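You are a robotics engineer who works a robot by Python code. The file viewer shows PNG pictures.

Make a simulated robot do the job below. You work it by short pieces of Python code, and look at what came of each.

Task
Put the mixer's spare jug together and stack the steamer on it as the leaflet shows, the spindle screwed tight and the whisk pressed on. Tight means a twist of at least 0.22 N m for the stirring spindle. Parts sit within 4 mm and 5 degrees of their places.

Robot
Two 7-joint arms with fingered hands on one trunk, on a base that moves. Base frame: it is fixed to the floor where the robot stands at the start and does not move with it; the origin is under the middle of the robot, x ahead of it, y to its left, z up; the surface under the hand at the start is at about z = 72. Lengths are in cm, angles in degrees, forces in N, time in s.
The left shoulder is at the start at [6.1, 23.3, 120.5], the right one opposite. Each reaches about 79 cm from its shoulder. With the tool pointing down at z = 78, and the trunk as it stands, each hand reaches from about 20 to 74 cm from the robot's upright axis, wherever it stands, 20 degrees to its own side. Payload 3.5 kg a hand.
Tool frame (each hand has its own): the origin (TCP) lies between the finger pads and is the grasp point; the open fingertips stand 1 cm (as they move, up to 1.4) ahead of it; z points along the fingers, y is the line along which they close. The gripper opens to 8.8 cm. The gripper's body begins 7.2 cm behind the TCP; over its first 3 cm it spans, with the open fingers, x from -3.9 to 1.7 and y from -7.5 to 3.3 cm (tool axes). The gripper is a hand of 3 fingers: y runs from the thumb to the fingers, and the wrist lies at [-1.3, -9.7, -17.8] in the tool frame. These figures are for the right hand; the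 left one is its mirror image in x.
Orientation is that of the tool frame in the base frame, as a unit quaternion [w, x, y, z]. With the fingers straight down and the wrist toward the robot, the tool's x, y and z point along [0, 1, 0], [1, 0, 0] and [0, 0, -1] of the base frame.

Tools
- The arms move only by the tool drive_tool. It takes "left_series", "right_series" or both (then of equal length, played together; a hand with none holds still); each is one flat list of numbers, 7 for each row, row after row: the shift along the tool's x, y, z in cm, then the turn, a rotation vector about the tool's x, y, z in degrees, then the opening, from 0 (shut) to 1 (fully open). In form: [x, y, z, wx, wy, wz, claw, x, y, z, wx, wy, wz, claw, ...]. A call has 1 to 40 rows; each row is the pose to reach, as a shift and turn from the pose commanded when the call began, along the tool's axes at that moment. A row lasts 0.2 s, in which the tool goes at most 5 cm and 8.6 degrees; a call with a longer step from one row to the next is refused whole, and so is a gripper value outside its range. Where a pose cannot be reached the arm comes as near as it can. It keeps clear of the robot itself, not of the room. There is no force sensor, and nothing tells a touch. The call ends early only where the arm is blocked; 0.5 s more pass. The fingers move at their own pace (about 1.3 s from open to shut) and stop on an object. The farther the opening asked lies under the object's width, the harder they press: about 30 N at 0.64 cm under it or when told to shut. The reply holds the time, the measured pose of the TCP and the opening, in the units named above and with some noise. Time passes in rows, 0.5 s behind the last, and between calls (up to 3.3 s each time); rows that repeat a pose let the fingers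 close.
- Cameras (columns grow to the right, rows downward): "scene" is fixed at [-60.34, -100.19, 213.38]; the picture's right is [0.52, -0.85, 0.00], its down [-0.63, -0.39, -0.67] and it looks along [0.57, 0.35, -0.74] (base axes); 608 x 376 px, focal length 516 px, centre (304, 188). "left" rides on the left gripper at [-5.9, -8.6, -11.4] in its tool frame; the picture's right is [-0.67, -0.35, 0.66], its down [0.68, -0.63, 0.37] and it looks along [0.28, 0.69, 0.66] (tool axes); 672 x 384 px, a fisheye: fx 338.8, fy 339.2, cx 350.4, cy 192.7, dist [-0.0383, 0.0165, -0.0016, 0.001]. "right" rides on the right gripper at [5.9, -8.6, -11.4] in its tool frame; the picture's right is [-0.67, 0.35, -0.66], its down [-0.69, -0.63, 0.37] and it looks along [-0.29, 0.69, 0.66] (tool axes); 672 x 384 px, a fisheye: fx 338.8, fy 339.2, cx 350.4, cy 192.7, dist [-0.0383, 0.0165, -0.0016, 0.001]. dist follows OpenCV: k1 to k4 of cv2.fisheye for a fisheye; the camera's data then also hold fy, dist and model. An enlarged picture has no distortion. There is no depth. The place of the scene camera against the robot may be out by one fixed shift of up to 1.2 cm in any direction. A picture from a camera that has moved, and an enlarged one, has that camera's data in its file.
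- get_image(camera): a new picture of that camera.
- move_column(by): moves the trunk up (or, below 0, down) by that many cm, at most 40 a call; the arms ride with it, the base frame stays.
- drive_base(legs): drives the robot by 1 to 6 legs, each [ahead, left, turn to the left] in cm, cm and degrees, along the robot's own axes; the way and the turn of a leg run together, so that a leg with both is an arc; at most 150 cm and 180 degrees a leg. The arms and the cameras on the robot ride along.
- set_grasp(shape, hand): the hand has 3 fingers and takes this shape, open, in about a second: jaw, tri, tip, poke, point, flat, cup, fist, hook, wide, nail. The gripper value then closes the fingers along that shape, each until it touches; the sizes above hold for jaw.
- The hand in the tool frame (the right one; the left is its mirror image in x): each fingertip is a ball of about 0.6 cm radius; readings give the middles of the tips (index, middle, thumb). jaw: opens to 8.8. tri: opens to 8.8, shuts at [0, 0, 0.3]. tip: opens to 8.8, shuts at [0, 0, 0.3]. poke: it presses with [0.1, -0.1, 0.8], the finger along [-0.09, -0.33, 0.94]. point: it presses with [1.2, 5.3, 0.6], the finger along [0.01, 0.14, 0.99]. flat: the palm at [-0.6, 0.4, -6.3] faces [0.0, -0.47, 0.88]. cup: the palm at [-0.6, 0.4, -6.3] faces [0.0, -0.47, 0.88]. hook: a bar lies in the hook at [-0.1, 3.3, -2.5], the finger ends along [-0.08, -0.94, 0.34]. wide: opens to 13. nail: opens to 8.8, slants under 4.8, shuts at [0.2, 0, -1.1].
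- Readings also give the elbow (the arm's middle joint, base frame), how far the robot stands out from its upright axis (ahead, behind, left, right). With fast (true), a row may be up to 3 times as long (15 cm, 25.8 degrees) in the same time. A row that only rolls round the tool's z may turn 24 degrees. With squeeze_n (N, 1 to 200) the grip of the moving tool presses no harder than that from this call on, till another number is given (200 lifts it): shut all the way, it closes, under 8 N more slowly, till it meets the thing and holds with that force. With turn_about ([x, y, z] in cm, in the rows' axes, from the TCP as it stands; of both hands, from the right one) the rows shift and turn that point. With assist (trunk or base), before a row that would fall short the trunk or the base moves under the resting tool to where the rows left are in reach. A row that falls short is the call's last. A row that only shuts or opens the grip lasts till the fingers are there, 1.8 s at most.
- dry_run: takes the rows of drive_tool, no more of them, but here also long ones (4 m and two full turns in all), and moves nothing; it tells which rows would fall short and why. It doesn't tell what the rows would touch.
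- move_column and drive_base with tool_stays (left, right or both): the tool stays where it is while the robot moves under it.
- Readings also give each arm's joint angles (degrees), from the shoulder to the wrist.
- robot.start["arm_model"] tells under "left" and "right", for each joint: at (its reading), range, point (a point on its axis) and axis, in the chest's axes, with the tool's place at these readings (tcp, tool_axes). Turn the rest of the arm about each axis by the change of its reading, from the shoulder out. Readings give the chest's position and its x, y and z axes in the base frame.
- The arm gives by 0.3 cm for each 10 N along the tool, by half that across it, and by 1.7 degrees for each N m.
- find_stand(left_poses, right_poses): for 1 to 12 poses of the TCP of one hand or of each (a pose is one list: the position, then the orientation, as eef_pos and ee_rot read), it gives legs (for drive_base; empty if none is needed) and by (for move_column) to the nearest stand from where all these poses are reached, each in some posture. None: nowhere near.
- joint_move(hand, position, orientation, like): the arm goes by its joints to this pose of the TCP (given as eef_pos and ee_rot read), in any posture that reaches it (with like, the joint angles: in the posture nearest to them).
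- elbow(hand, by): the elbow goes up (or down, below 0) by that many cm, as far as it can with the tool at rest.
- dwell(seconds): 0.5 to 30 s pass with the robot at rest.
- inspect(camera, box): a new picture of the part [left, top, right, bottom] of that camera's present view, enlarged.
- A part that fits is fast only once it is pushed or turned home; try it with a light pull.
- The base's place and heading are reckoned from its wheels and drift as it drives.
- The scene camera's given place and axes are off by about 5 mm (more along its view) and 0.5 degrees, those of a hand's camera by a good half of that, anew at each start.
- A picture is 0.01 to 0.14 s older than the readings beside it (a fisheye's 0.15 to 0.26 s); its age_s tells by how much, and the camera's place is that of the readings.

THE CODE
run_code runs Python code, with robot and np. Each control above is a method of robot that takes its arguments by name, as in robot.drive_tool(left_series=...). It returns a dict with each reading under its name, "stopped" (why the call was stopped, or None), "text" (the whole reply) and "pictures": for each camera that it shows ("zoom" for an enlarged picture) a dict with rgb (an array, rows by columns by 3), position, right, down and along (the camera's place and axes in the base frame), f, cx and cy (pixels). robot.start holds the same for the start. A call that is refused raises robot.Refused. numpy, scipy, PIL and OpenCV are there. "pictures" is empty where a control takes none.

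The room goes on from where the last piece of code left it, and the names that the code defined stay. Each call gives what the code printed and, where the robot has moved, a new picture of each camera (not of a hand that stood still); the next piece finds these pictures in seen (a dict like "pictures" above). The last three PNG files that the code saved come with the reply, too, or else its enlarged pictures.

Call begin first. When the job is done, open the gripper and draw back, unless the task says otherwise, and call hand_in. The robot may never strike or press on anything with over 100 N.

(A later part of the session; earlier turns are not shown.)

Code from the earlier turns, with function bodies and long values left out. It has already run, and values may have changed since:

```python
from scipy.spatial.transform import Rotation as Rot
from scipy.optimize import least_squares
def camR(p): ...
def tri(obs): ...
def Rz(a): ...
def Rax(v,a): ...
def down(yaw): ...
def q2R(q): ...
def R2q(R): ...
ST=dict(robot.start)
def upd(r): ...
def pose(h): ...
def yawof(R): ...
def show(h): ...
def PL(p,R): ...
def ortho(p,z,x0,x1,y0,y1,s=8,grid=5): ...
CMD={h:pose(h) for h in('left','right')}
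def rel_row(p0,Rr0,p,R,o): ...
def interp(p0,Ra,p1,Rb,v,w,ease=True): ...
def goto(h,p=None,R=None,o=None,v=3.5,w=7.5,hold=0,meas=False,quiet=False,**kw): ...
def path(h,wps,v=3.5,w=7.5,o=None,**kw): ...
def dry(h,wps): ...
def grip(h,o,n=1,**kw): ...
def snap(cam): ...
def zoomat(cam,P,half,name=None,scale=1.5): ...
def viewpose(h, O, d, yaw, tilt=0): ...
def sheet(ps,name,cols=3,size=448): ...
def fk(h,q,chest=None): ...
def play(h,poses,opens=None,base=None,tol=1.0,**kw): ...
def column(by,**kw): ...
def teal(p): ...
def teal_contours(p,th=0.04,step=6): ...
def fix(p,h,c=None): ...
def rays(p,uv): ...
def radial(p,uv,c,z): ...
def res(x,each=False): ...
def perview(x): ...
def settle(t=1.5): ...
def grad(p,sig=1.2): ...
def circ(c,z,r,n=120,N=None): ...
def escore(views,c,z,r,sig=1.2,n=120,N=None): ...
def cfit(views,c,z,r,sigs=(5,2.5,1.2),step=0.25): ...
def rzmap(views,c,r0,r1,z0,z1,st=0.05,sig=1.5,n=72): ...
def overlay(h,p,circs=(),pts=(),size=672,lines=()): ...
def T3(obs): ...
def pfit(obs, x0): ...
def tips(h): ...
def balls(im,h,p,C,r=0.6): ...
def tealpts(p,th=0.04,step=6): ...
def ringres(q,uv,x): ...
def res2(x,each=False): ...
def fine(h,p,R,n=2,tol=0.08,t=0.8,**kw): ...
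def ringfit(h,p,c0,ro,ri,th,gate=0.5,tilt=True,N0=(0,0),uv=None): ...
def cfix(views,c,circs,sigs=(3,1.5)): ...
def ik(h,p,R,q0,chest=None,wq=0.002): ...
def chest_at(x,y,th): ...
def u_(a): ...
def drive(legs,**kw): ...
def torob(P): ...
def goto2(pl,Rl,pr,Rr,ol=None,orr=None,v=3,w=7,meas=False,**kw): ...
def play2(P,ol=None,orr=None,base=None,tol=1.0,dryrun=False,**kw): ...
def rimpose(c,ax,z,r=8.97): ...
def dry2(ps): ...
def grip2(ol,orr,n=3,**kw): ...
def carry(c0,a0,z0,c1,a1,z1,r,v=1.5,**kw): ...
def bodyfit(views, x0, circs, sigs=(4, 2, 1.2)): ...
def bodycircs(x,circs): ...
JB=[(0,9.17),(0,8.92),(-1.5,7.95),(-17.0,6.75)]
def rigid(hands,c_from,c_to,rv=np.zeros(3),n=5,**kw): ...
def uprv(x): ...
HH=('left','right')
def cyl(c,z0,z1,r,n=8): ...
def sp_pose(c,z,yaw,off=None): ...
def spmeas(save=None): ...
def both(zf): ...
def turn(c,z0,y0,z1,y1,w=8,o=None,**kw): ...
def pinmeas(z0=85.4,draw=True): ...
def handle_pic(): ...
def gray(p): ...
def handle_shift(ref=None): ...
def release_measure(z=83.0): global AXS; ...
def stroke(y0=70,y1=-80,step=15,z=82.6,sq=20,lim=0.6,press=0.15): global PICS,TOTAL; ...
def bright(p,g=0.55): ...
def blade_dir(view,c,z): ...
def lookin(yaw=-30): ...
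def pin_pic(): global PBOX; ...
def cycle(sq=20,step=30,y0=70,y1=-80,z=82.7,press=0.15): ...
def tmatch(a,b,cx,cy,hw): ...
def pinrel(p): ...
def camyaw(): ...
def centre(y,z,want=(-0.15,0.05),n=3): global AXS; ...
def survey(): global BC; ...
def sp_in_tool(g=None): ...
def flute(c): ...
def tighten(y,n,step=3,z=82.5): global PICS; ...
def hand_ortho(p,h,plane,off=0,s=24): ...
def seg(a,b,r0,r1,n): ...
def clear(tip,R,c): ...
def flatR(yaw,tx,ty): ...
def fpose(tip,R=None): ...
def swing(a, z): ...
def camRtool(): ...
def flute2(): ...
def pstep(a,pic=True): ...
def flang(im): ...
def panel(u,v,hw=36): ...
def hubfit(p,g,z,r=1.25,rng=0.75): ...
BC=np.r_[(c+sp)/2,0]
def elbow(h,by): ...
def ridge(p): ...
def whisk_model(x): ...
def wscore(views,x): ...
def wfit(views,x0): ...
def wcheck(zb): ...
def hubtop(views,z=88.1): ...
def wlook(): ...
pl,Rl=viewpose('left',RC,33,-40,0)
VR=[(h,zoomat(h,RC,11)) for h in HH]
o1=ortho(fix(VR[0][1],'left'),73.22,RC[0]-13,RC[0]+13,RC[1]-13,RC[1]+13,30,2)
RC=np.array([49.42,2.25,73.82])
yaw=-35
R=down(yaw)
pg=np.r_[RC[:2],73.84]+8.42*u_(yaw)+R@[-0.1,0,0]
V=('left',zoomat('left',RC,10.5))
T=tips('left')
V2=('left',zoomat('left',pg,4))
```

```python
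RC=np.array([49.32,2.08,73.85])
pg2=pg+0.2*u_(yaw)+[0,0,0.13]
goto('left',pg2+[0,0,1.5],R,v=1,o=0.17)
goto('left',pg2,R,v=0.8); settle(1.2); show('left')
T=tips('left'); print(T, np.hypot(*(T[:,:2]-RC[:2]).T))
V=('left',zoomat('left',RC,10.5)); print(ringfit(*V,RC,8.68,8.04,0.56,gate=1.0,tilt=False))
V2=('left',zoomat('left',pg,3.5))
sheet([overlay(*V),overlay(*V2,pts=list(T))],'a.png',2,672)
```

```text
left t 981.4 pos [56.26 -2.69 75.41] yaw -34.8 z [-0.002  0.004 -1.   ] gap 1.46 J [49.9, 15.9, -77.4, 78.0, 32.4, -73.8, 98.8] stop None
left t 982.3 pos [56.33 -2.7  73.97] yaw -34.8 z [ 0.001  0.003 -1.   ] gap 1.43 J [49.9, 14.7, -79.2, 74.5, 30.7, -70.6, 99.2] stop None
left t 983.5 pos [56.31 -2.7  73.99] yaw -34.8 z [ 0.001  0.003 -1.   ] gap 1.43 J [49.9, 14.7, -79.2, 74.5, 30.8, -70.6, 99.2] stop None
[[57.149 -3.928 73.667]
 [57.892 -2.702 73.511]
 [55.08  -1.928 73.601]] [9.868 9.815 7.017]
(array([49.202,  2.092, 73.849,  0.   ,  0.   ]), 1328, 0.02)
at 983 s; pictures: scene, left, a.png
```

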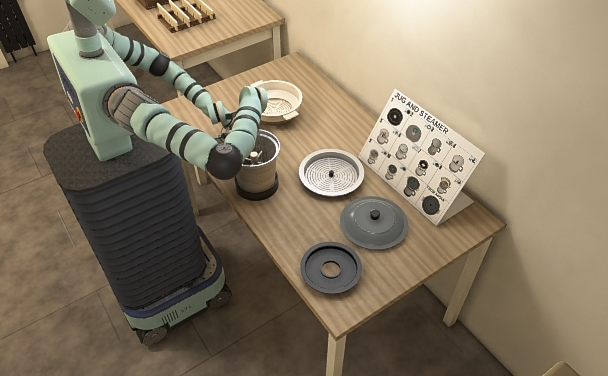

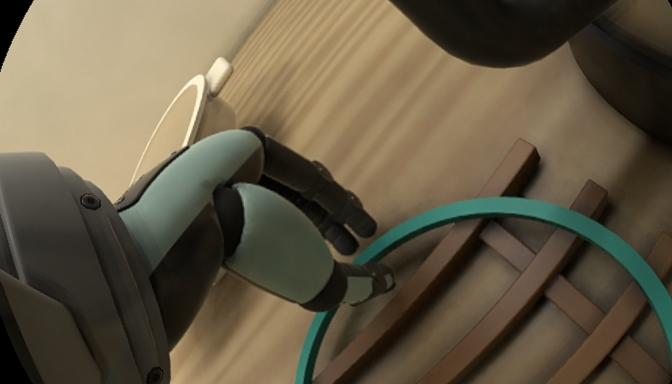

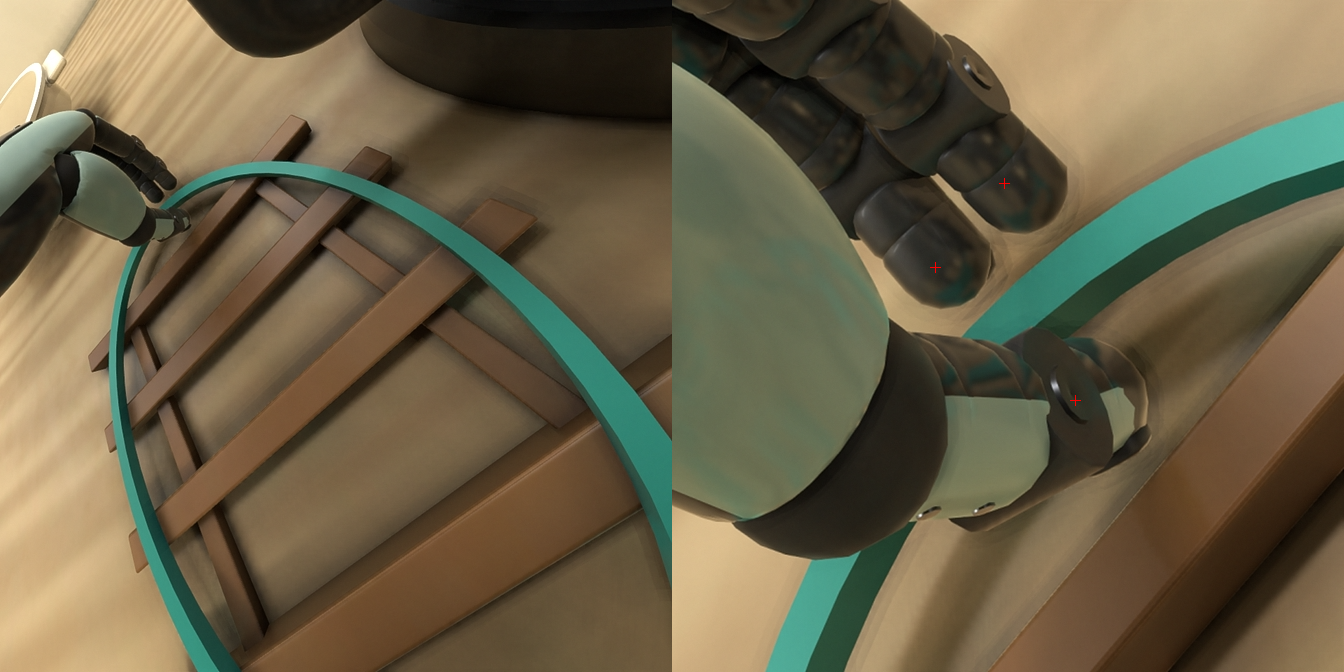

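```python
grip('left',0.0,4,squeeze_n=12); settle(1.0); show('left')
def ringlook(c0,N0=(0,0),hands=('left',)):
    out=[];ims=[]
    for h in hands:
        V=(h,zoomat(h,c0,10.5)); x,n,s=ringfit(*V,c0,8.68,8.04,0.56,gate=1.0,tilt=True,N0=N0); print(h,x,n,s); out.append(x)
        ims.append(overlay(*V))
    return out,ims
o,ims=ringlook(RC)
T=tips('left'); print(T)
goto('left',pg2+[0,0,2.5],R,v=0.7); settle(1.0)
o2,ims2=ringlook(o[0][:3]+[0,0,2.3])
V2=('left',zoomat('left',pose('left')[0],3.5))
sheet(ims+ims2+[overlay(*V2)],'a.png',3,600)
```

```text
left t 985.2 pos [56.31 -2.7  73.98] yaw -34.8 z [ 0.001  0.003 -1.   ] gap 0.0 J [49.8, 14.7, -79.2, 74.5, 30.7, -70.6, 99.2] stop None
left t 986.2 pos [56.31 -2.7  73.99] yaw -34.8 z [ 0.001  0.003 -1.   ] gap 0.0 J [49.8, 14.7, -79.2, 74.5, 30.7, -70.6, 99.2] stop None
left [49.466  2.533 73.974  0.018 -0.007] 1399 0.025
[[56.275 -3.503 73.628]
 [57.204 -2.237 73.572]
 [55.703 -2.241 73.661]]
left t 987.8 pos [56.32 -2.7  76.45] yaw -34.8 z [ 0.001  0.003 -1.   ] gap 0.0 J [50.4, 16.6, -77.0, 79.9, 33.7, -75.6, 99.2] stop None
left [49.347  2.303 76.292  0.021  0.047] 1368 0.022
at 989 s; pictures: scene, left, a.png
```

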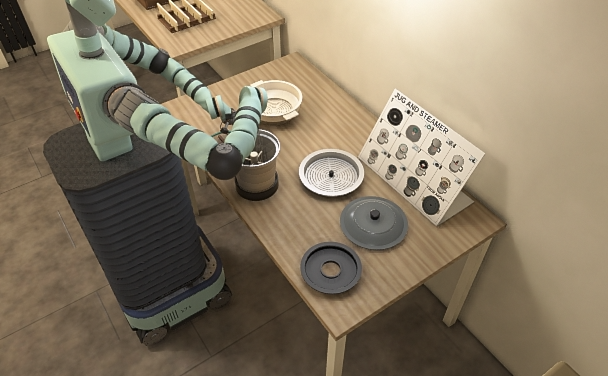

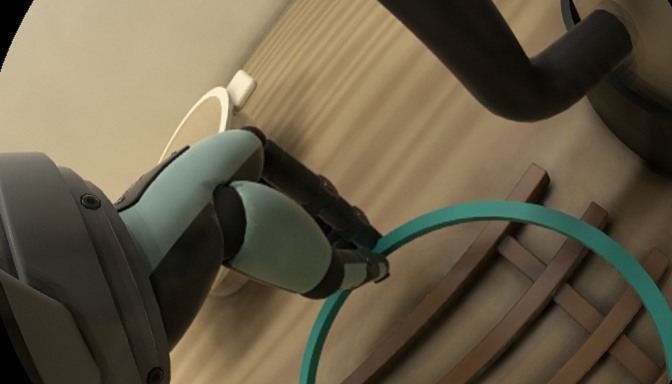

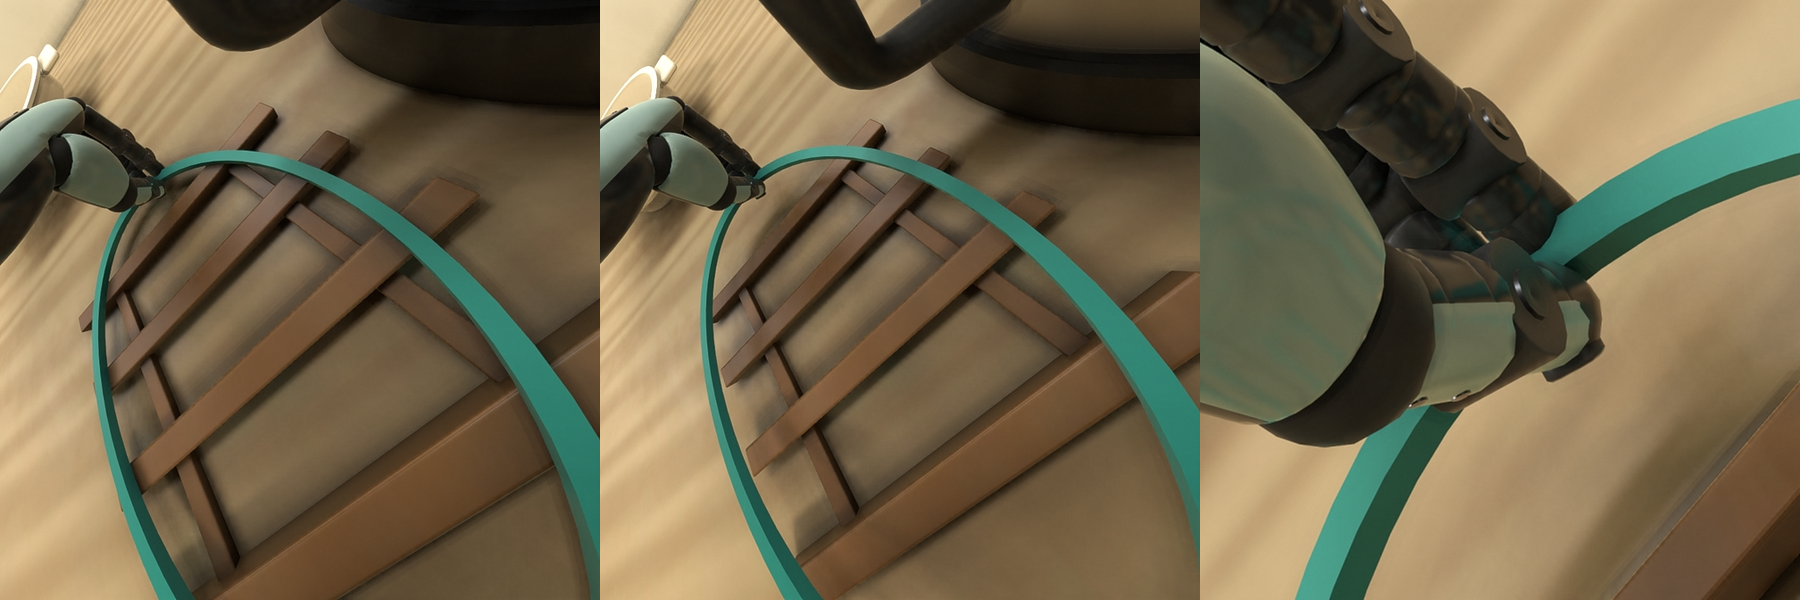

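```python
p=CMD['left'][0]
path('left',[(p+[0,0,1]+4*u_(80),R),(p+[0,0,21]+4*u_(80),R)],v=1.8,w=4)
settle(1.0); show('left')
pt,Rt=pose('left')
o3,ims=ringlook(pt+Rt@(R.T@(o2[0][:3]-[56.32,-2.7,76.45])),N0=o2[0][3:])
for yw in(-35,-55):
    dry('left',[(np.r_[BC[:2],97]+8.4*u_(yw),down(yw)),(np.r_[BC[:2],92.1]+8.4*u_(yw),down(yw)@Rax([1,0,0],6))])
```

```text
left t 993.0 pos [56.95  1.23 97.45] yaw -34.8 z [ 0.001  0.003 -1.   ] gap 0.0 J [61.9, 32.2, -61.8, 113.9, 67.9, -110.4, 109.0] stop None
left t 994.0 pos [56.95  1.23 97.43] yaw -34.8 z [ 0.001  0.003 -1.   ] gap 0.0 J [61.9, 32.2, -61.9, 113.8, 67.9, -110.4, 109.0] stop None
left [50.081  6.065 96.957 -0.037  0.017] 1428 0.028
left hand would fall short: row 1, 2 (row 1: the arm would meet the other arm; short by 2.3 cm and 0.0 degrees; the last pose is in reach with the trunk moved by -15.0 cm; with assist the robot looks for a place from which the rows are in reach)
left fingertips at the last pose, as now bent (base frame): [[48.2, -23.1, 91.7], [48.9, -21.9, 91.8], [47.4, -22.0, 91.9]]
left hand would fall short: row 1, 2 (row 1: the arm would meet the other arm; short by 2.8 cm and 2.0 degrees; the last pose is in reach with the trunk moved by -15.0 cm; with assist the robot looks for a place from which the rows are in reach)
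left fingertips at the last pose, as now bent (base frame): [[45.9, -25.2, 91.7], [47.0, -24.3, 91.8], [45.5, -23.9, 91.9]]
at 994 s; pictures: scene, left, 1507_zoom.png
```

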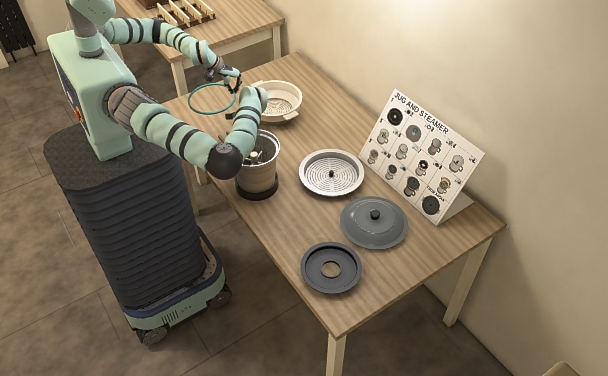

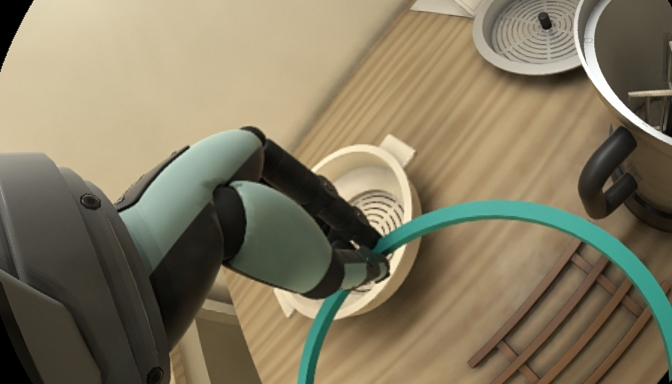

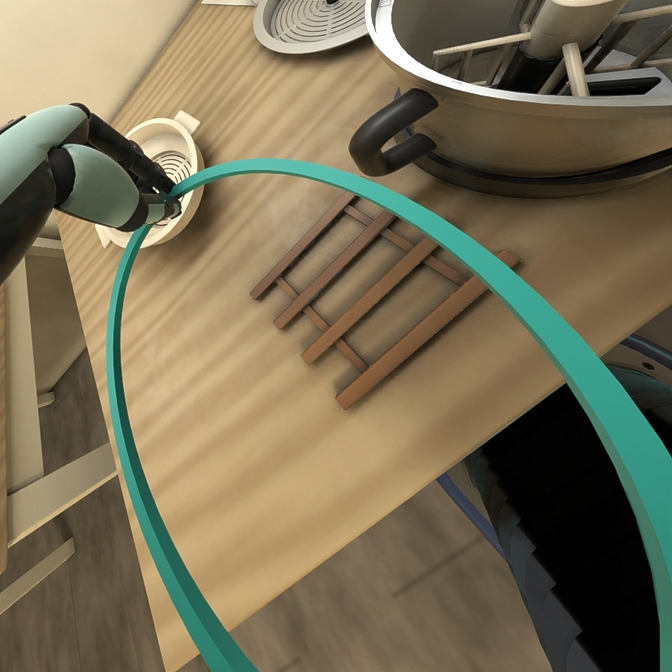

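```python
drive([[0,-20,0]])
pr,Rr=viewpose('right',np.r_[BC[:2],92],30,65,25); print(pr)
dry('right',[(pr,Rr)])
show('left'); show('right')
```

```text
robot [7.47, 0.84, -24.8] L [48.57, -17.09, 97.52] R [33.03, -35.97, 100.96] [48.8, 26.0, 38.3, 58.9]
[ 48.028 -18.641 108.012]
every row is in reach
right fingertips at the last pose, as now bent (base frame): [[48.6, -16.2, 106.5], [49.9, -16.9, 106.4], [47.1, -20.7, 108.7]]
left t 996.1 pos [ 48.57 -17.09  97.52] yaw -34.8 z [-0.     0.004 -1.   ] gap 0.0 J [62.0, 32.2, -61.9, 113.8, 67.9, -110.4, 109.0] stop None
right t 996.1 pos [ 33.03 -35.97 100.96] yaw 39.7 z [ 0.006  0.004 -1.   ] gap 3.89 J [42.0, 83.1, -43.8, 125.3, 109.5, -57.2, -2.3] stop None
at 996 s; pictures: scene, right, left
```

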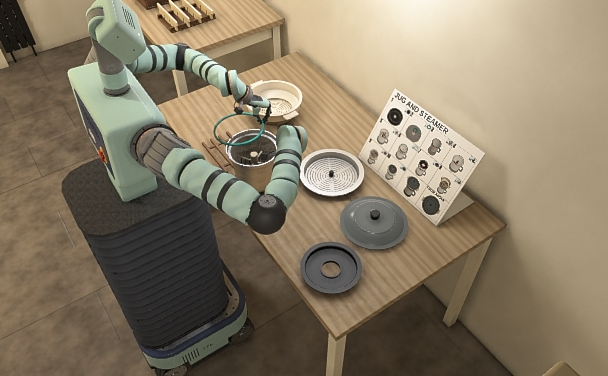

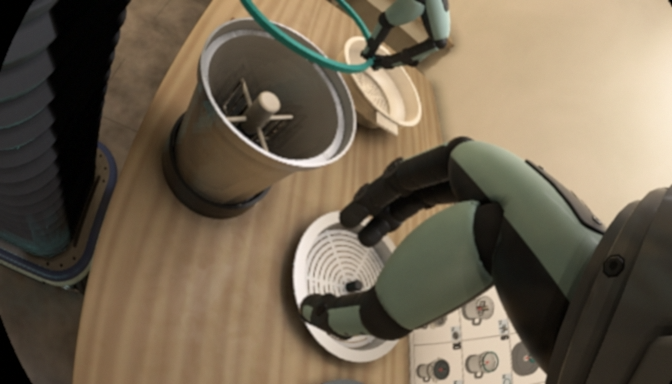

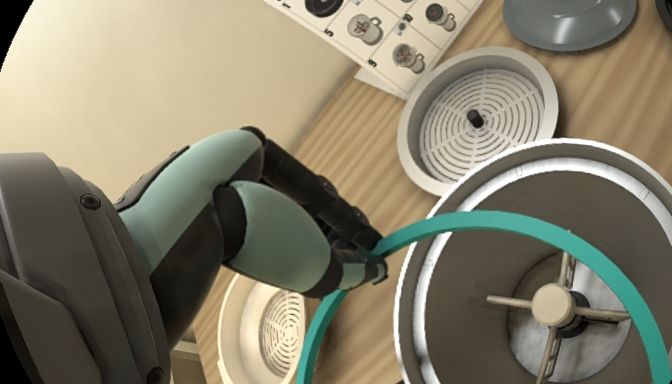

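```python
goto('right',[36,-34,104],40); settle(1.0)
def ringfit2(views,x0,ro=8.68,ri=8.04,th=0.56,gate=1.0):
    D=[]
    for h,p in views:
        o,d=rays(fix(p,h),tealpts(p,step=3)); D.append((o,d))
    def f1(x,o,d):
        Rr=Rot.from_rotvec([-x[4],x[3],0]).as_matrix()
        oo=(o-x[:3])@Rr; dd=d@Rr; rr=[]
        for z in(0,-th):
            P=oo+dd*((z-oo[2])/dd[:,2])[:,None]; rr.append(np.hypot(P[:,0],P[:,1]))
        e=np.array([np.minimum(*rr)-ro,np.maximum(*rr)-ri]); return e[np.abs(e).argmin(0),np.arange(len(d))]
    x=np.array(x0,float)
    for g in(gate*2,gate,gate/2,gate/5):
        M=[np.abs(f1(x,o,d))<g for o,d in D]
        t=least_squares(lambda x:np.concatenate([f1(x,o,d[m]) for (o,d),m in zip(D,M)]),x,loss='cauchy',f_scale=g/6); x=t.x
    return x,[int(m.sum()) for m in M],round(float(np.std(t.fun)),3)
def ringcircs(x): return bodycircs(x[:5],[(0,8.68),(0,8.04)])
JCc=[(91.14+dz,r) for dz,r in JB[:3]]
def look6(x0,zj=91):
    V=[(h,zoomat(h,np.r_[BC[:2],(x0[2]+zj)/2],12)) for h in HH]
    x,n,s=ringfit2(V,x0); print('ring',x,n,s)
    for v_ in V: print(v_[0],ringfit2([v_],x,gate=0.4))
    c=cfix(V,BC,JCc,sigs=(10,6,4,2)); print('jug',c,[cfix([v_],c,JCc,sigs=(4,2)) for v_ in V])
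    sheet([overlay(*v_,[(*c,z,r) for z,r in JCc[:1]]+ringcircs(x),size=800) for v_ in V],'a.png',2,800)
    return x,c,V
pt,Rt=pose('left')
x,c,V=look6(np.r_[pt[:2]-8.3*u_(-35)[:2],96.3,-0.1,0.07])
```

```text
right t 996.9 pos [ 36.12 -33.88 103.89] yaw 40.3 z [-0.006 -0.004 -1.   ] gap 3.89 J [51.8, 77.5, -45.9, 123.2, 111.0, -64.9, 6.3] stop None
ring [ 42.182 -11.362  96.805  -0.018   0.076] [1329, 1086] 0.065
left (array([ 42.274, -11.458,  96.828,  -0.009,   0.067]), [1298], 0.03)
right (array([ 42.175, -11.284,  96.725,  -0.01 ,   0.076]), [974], 0.037)
jug [ 41.528 -17.273] [array([ 41.529, -17.297]), array([ 41.523, -17.247])]
at 998 s; pictures: scene, right, a.png
```

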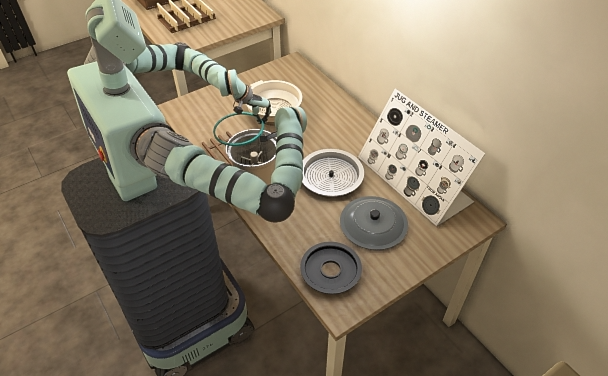

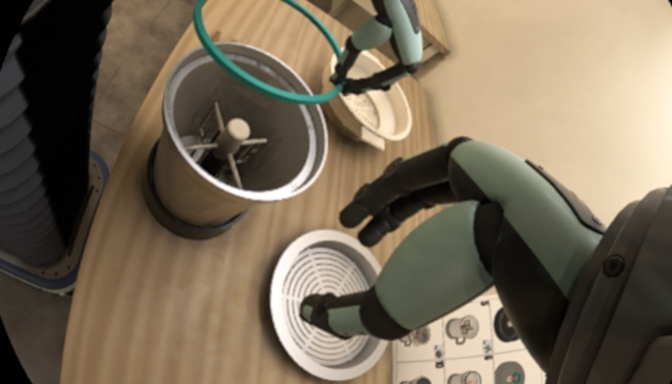

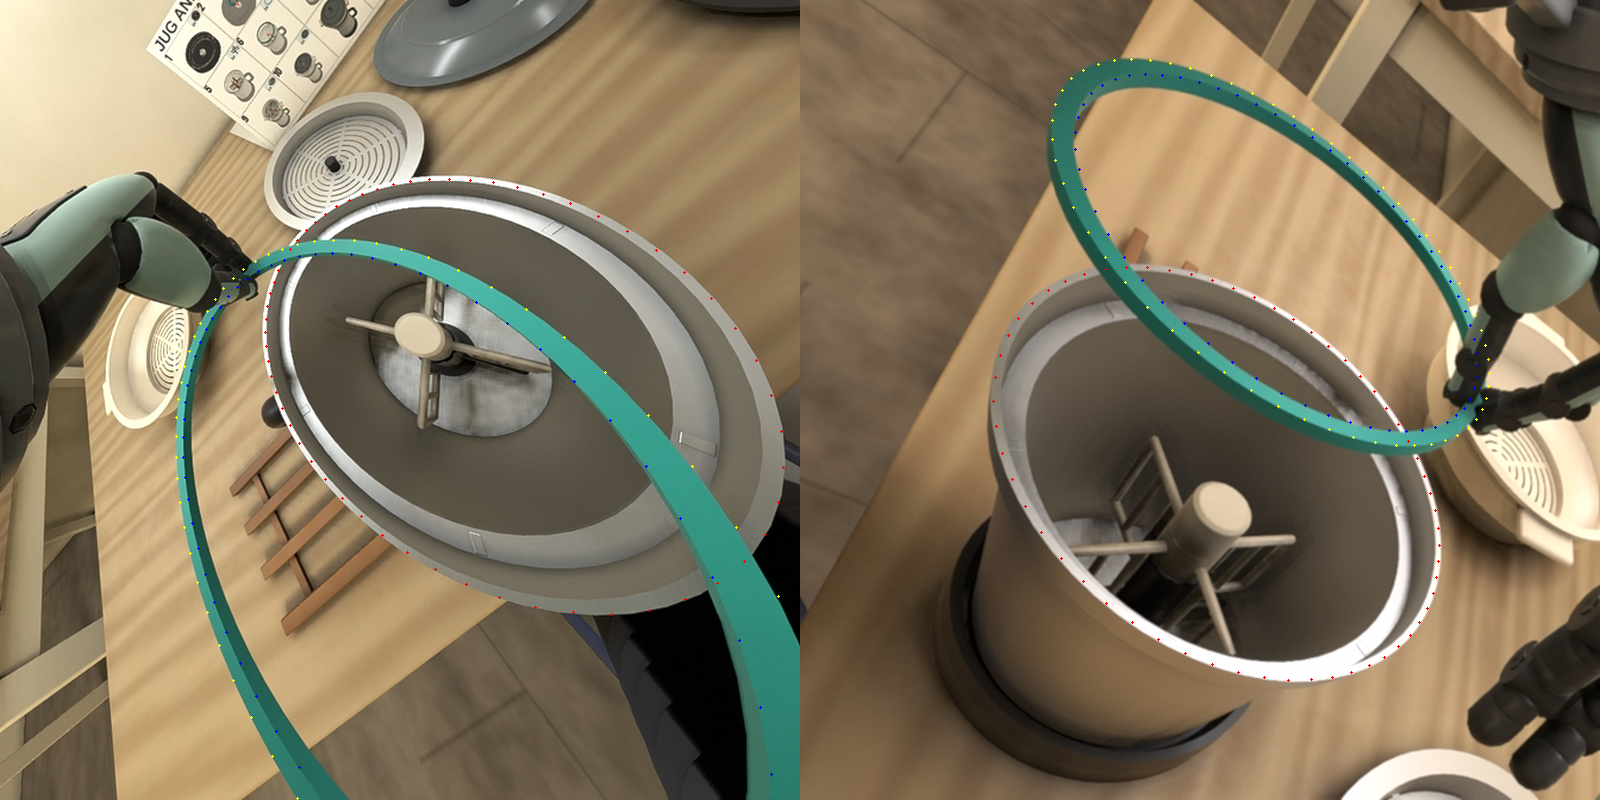

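```python
BC=np.r_[c,0]
def tilt_rv(n_from,n_to):
    a=np.r_[n_from,1.]; b=np.r_[n_to,1.]; a/=np.linalg.norm(a); b/=np.linalg.norm(b); return np.cross(a,b)
gd=u_(-42)
NT=-np.sin(np.radians(6))*gd[:2]
tg=np.r_[BC[:2]+0.1*gd[:2],93.4]
CMD['left']=pose('left')
rigid(['left'],x[:3],tg,tilt_rv(x[3:5],NT),n=10); settle(1.2)
x,c,V=look6(np.r_[tg,NT]); print(tips('left'))
```

```text
left t 1000.7 pos [ 48.08 -22.68  94.46] yaw -34.9 z [ 0.058  0.01  -0.998] gap 0.0 J [63.8, 20.7, -66.3, 100.3, 58.8, -106.9, 107.4] stop None
ring [ 41.633 -17.263  93.593  -0.067   0.059] [1453, 1029] 0.061
left (array([ 41.652, -17.255,  93.63 ,  -0.06 ,   0.061]), [1422], 0.019)
right (array([ 41.662, -17.227,  93.428,  -0.059,   0.061]), [1076], 0.035)
jug [ 41.556 -17.109] [array([ 41.542, -17.124]), array([ 41.579, -17.097])]
[[ 48.324 -23.273  94.108]
 [ 49.075 -22.184  94.072]
 [ 47.478 -22.124  94.13 ]]
at 1002 s; pictures: scene, left, a.png
```

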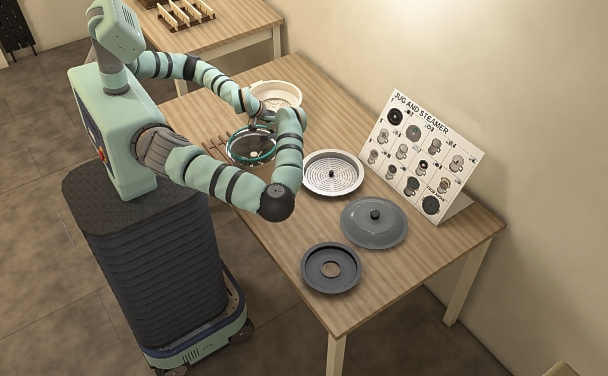

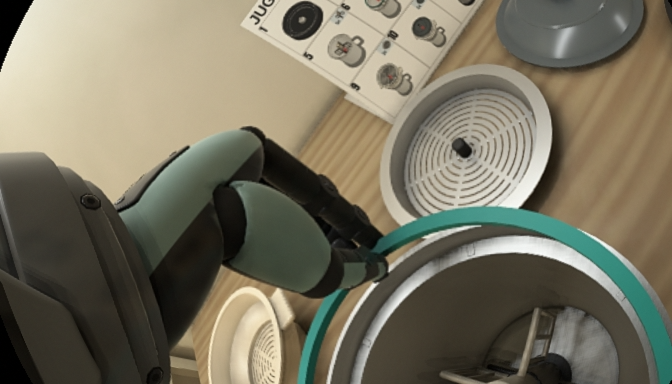

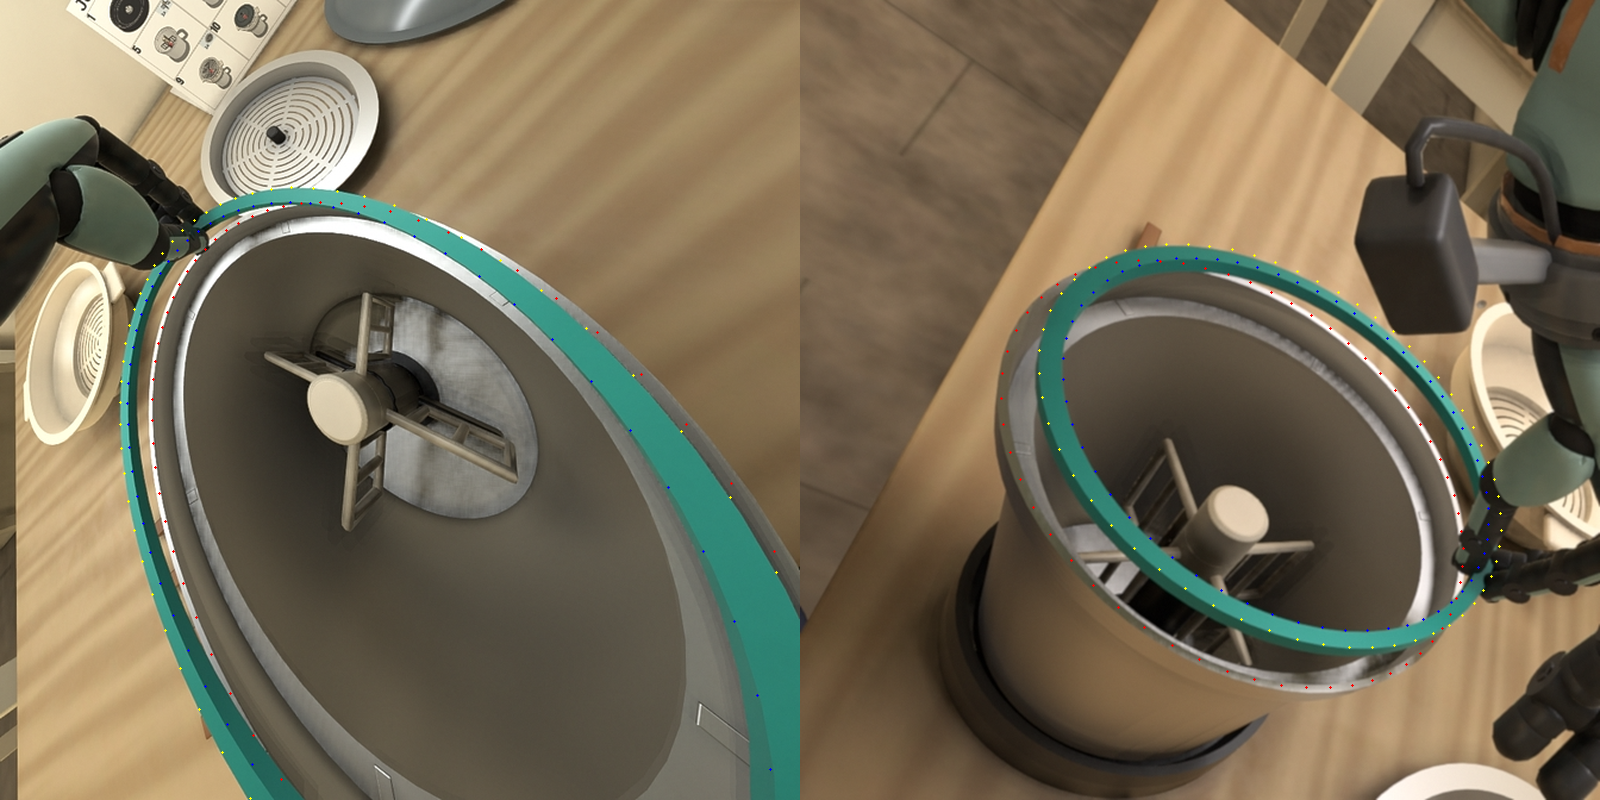

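```python
BC=np.r_[c,0]
rigid(['left'],x[:3],x[:3]+[0.0,0.03,-1.5],tilt_rv(x[3:5],NT),n=6); settle(1.2)
x,c,V=look6(np.r_[x[:3]+[0,0,-1.5],NT]); print(tips('left'))
```

```text
left t 1003.5 pos [ 48.13 -22.75  92.98] yaw -34.7 z [ 0.067  0.001 -0.998] gap 0.0 J [62.4, 20.6, -67.6, 99.6, 55.3, -104.4, 107.1] stop None
ring [ 41.376 -17.667  91.999  -0.078   0.078] [1367, 1163] 0.076
left (array([ 41.371, -17.677,  92.018,  -0.091,   0.077]), [1091], 0.026)
right (array([ 41.405, -17.608,  91.857,  -0.076,   0.077]), [920], 0.041)
jug [ 41.511 -17.259] [array([ 41.566, -17.274]), array([ 41.472, -17.267])]
[[ 48.37  -23.355  92.645]
 [ 49.055 -22.238  92.703]
 [ 47.485 -22.308  92.667]]
at 1005 s; pictures: scene, left, a.png
```

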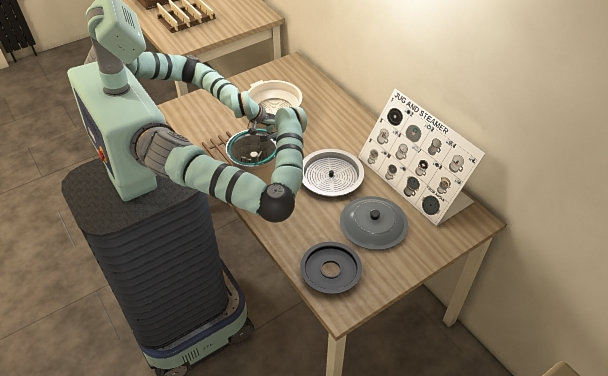

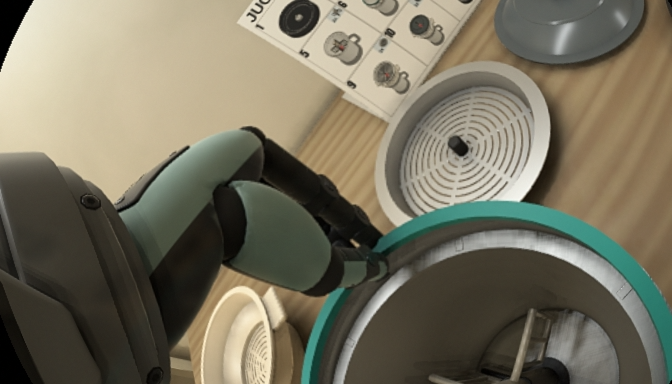

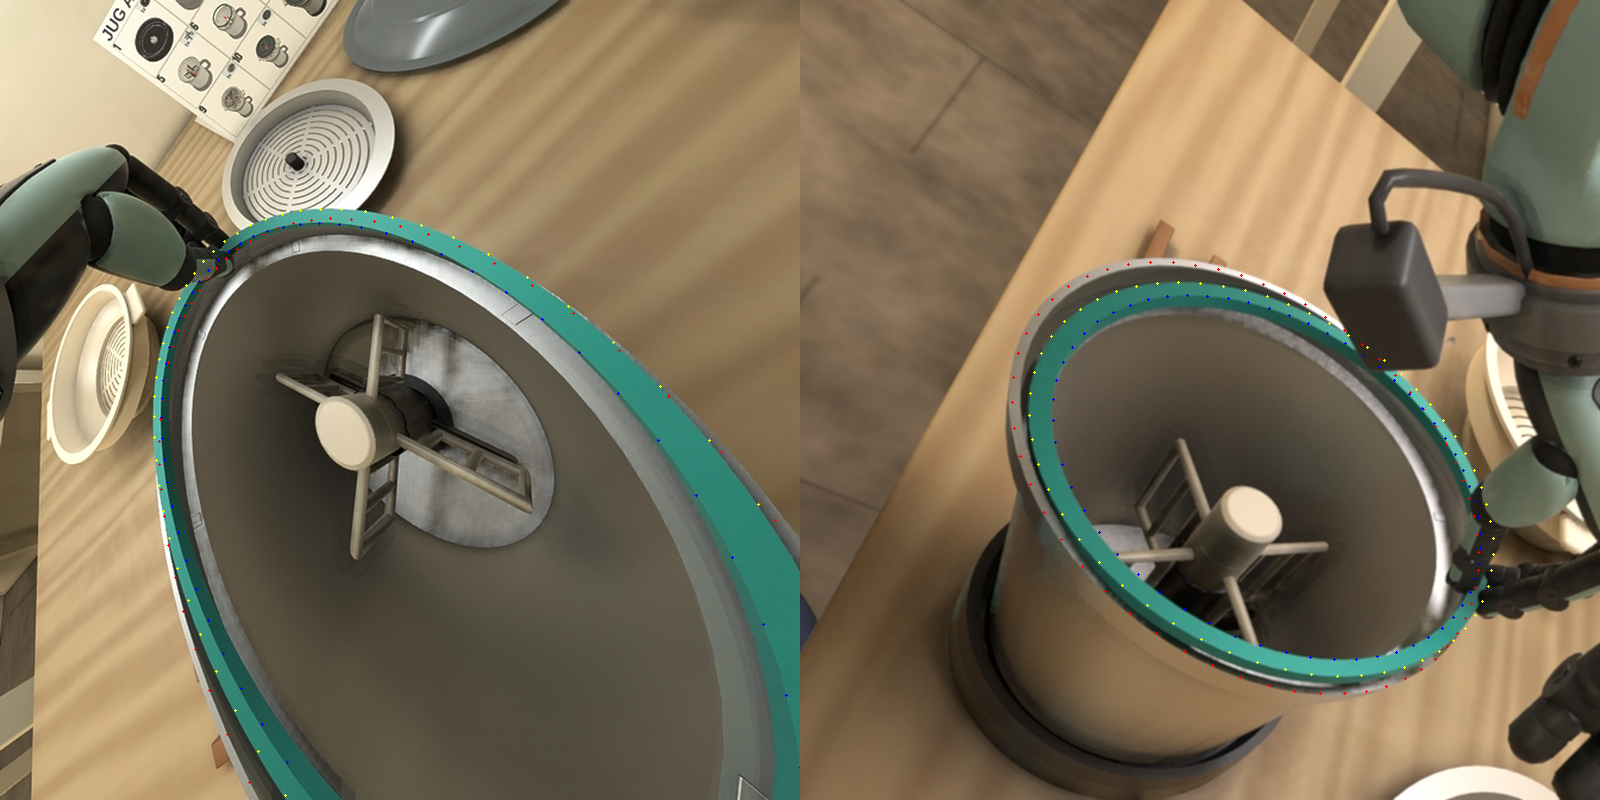

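```python
BC=np.r_[c,0]
d=np.r_[BC[:2]-x[:2],-0.35]*[0.9,0.9,1]
rigid(['left'],x[:3],x[:3]+d,n=4); settle(1.2)
x,c,V=look6(np.r_[x[:3]+d,x[3:]]); print(tips('left'))
```

```text
left t 1005.8 pos [ 48.3  -22.29  92.62] yaw -34.8 z [ 0.068 -0.005 -0.998] gap 0.0 J [61.8, 21.3, -67.8, 100.1, 54.6, -103.7, 106.8] stop None
ring [ 41.626 -17.163  91.651  -0.063   0.086] [1266, 1017] 0.062
left (array([ 41.636, -17.215,  91.55 ,  -0.06 ,   0.076]), [1087], 0.024)
right (array([ 41.633, -17.093,  91.644,  -0.066,   0.092]), [792], 0.037)
jug [ 41.468 -17.297] [array([ 41.454, -17.337]), array([ 41.49 , -17.233])]
[[ 48.484 -22.939  92.193]
 [ 49.28  -21.839  92.296]
 [ 47.657 -21.857  92.286]]
at 1007 s; pictures: scene, left, a.png
```

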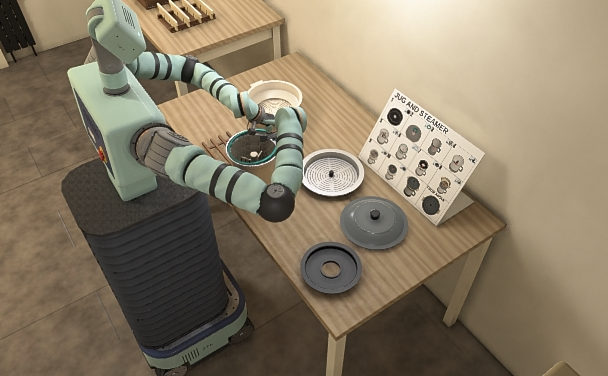

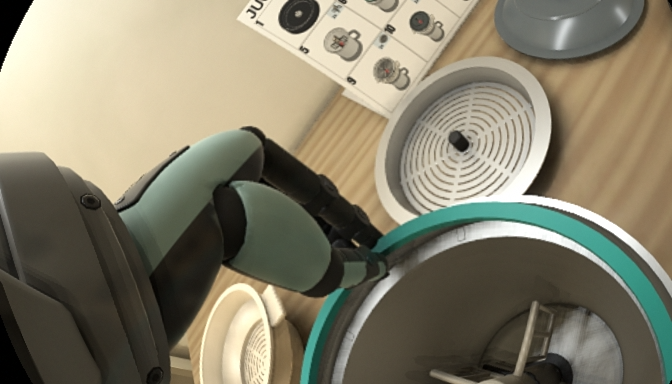

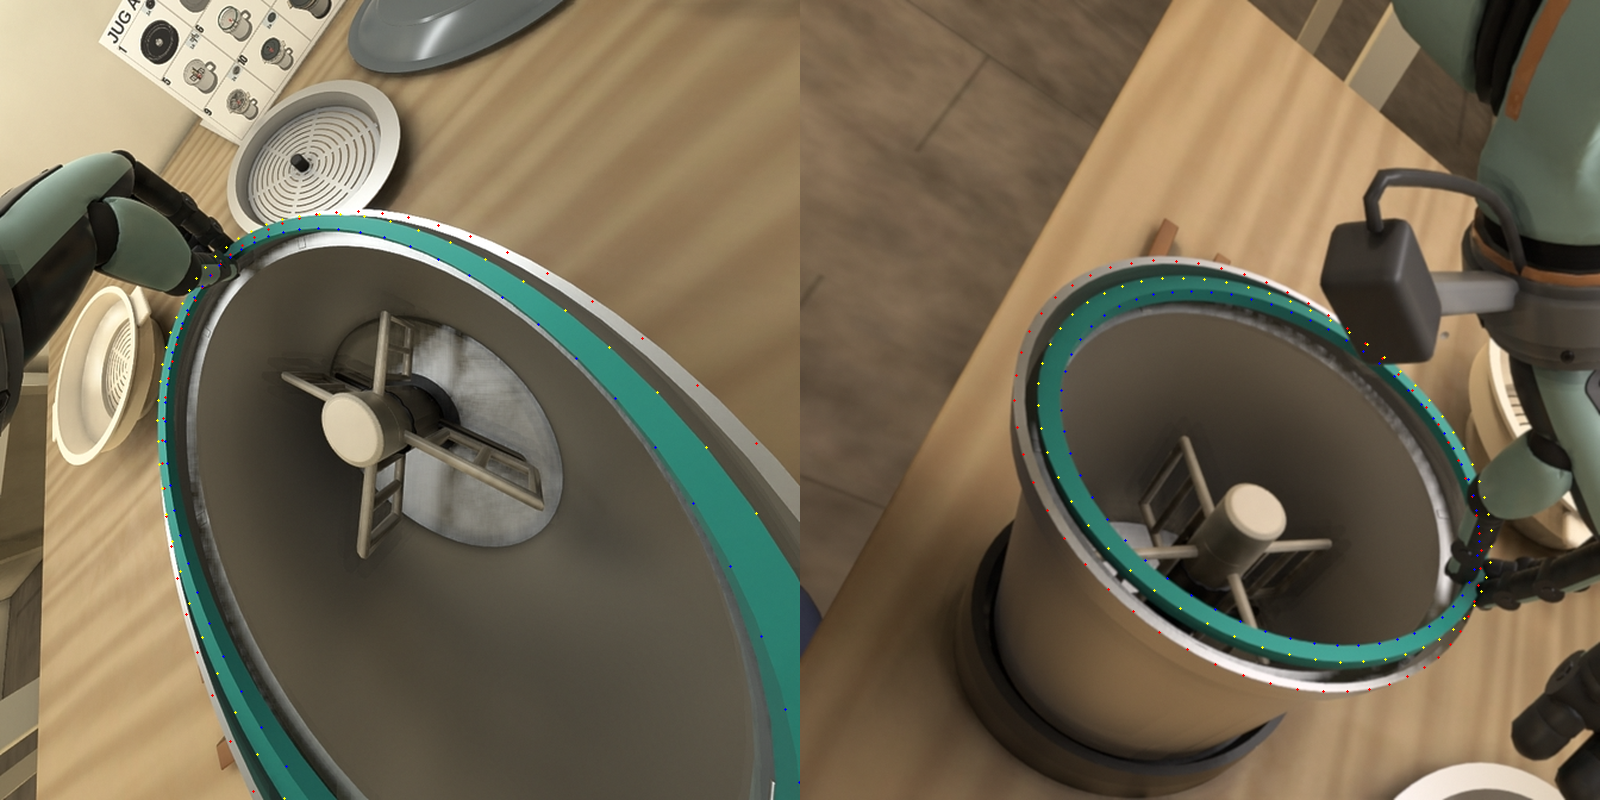

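```python
d=np.array([-0.2,-0.02,-0.4])
rigid(['left'],x[:3],x[:3]+d,n=4); settle(1.0)
x,c,V=look6(np.r_[x[:3]+d,x[3:]]); print(tips('left'))
off=x[:2]-c
if np.linalg.norm(off)<0.3 and off@gd[:2]<0.12:
    grip('left',0.2,4); settle(0.8)
    p,R=CMD['left']; goto('left',p+[0,0,5],R,v=1.5); settle(1.0)
    x,c,V=look6(np.r_[c,90.2,0,0])
```

```text
left t 1008.3 pos [ 48.01 -22.2   92.13] yaw -34.8 z [ 0.068 -0.001 -0.998] gap 0.0 J [61.3, 21.0, -68.2, 100.0, 53.9, -103.5, 107.0] stop None
ring [ 41.371 -17.133  91.243  -0.063   0.092] [1144, 909] 0.062
left (array([ 41.427, -17.196,  91.26 ,  -0.055,   0.086]), [1041], 0.032)
right (array([ 41.364, -17.11 ,  91.193,  -0.057,   0.091]), [681], 0.033)
jug [ 41.499 -17.284] [array([ 41.532, -17.326]), array([ 41.469, -17.234])]
[[ 48.217 -22.947  91.754]
 [ 49.009 -21.77   91.812]
 [ 47.386 -21.788  91.807]]
left t 1011.2 pos [ 48.02 -22.22  92.14] yaw -34.8 z [ 0.068 -0.001 -0.998] gap 1.93 J [61.4, 21.0, -68.2, 100.0, 54.0, -103.5, 107.0] stop None
left t 1013.5 pos [ 47.95 -22.28  97.29] yaw -34.8 z [ 0.068 -0.001 -0.998] gap 1.96 J [65.3, 21.9, -64.0, 104.0, 62.7, -111.6, 109.6] stop None
ring [ 41.419 -17.19   91.089  -0.093  -0.001] [1071, 612] 0.089
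left (array([ 41.391, -17.054,  91.173,  -0.094,   0.057]), [763], 0.03)
right (array([ 41.224, -17.488,  91.749,   0.012,   0.021]), [687], 0.029)
jug [ 41.441 -17.282] [array([ 41.423, -17.311]), array([ 41.454, -17.255])]
at 1015 s; pictures: scene, left, a.png
```

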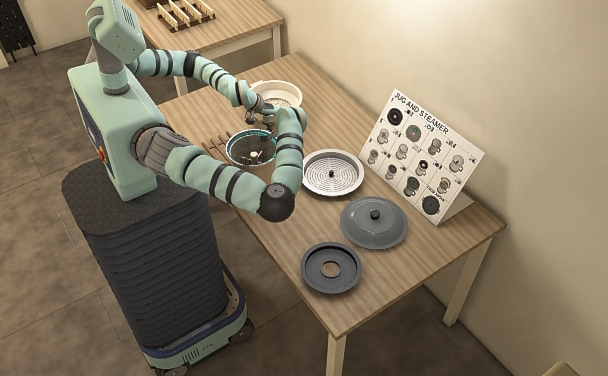

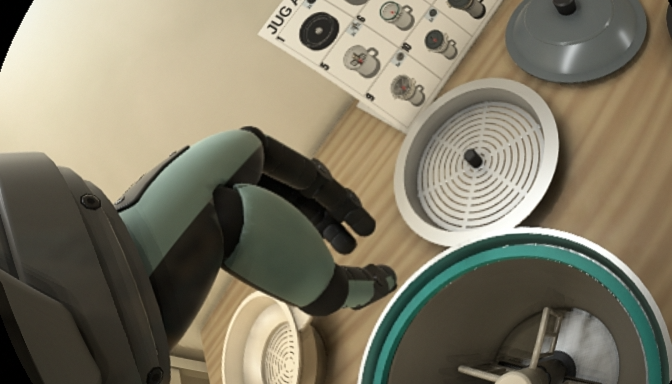

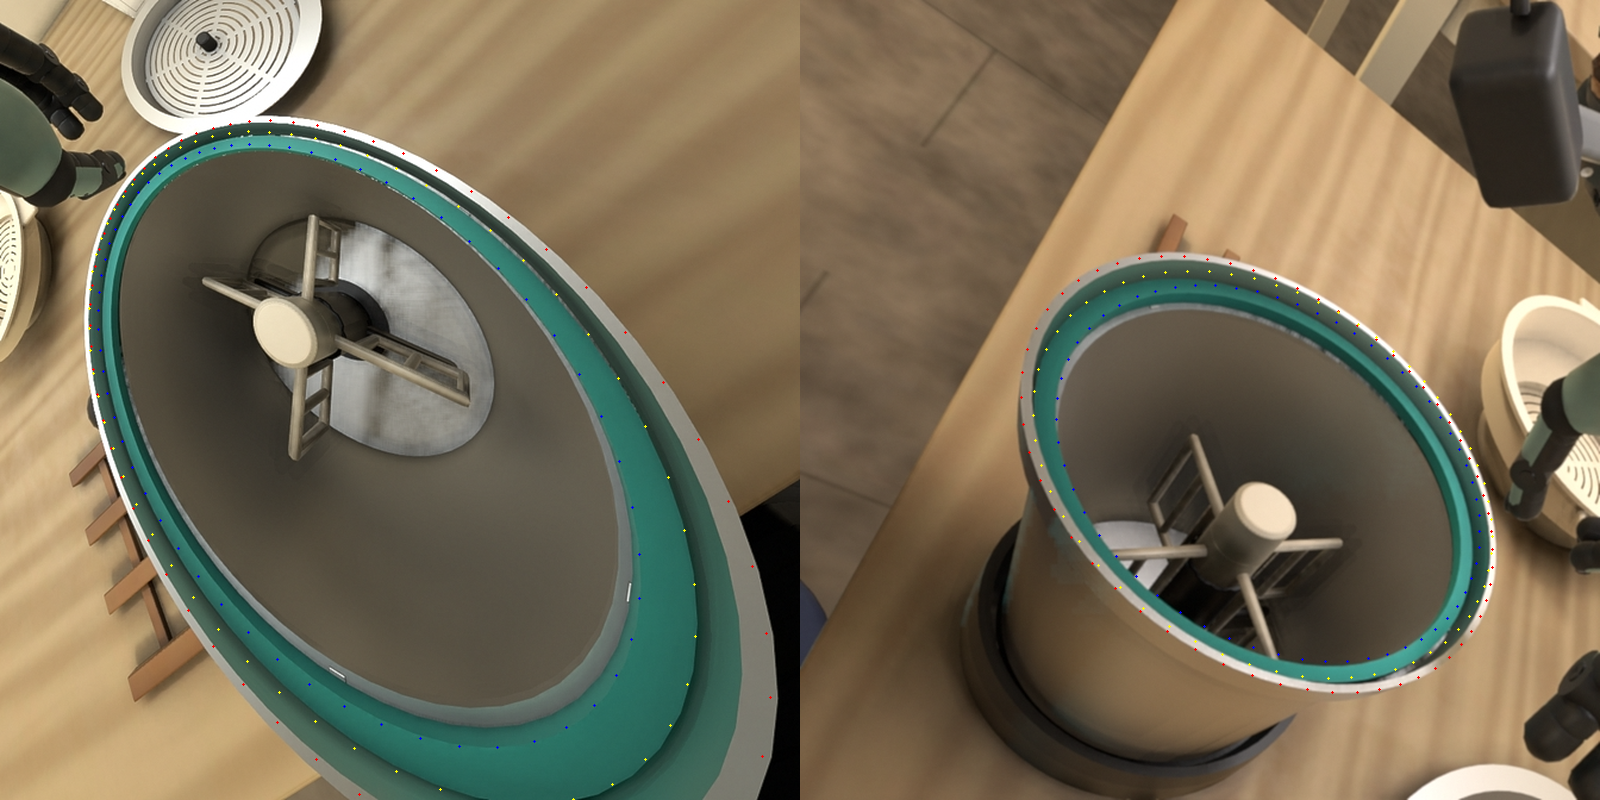

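```python
BC=np.r_[c,0]
goto('left',np.r_[BC[:2],104]+6*u_(10),-45); settle(1.2)
V=[(h,zoomat(h,np.r_[BC[:2],90.5],10)) for h in HH]
c=cfix(V,BC,[JCc[0],JCc[1]],sigs=(6,4,2)); print(c,JCc)
xr=bodyfit(V,[*c,90.2,0,0],[(0,8.68),(0,8.04),(-0.56,8.04)],sigs=(2.5,1.5,1)); print(xr)
sheet([overlay(*v_,[(*c,90.2,8.68),(*c,90.2,8.04)],size=900) for v_ in V],'a.png',2,900)
```

```text
left t 1015.9 pos [ 47.28 -16.17 104.05] yaw -44.8 z [ 0.003 -0.001 -1.   ] gap 1.98 J [66.5, 35.7, -55.2, 120.3, 79.3, -112.5, 101.9] stop None
[ 41.417 -17.26 ] [(91.14, 9.17), (91.14, 8.92), (89.64, 7.95)]
(array([ 41.387, -17.312,  90.427,   0.008,  -0.013]), 1.4426337110490888)
at 1017 s; pictures: scene, left, a.png
```

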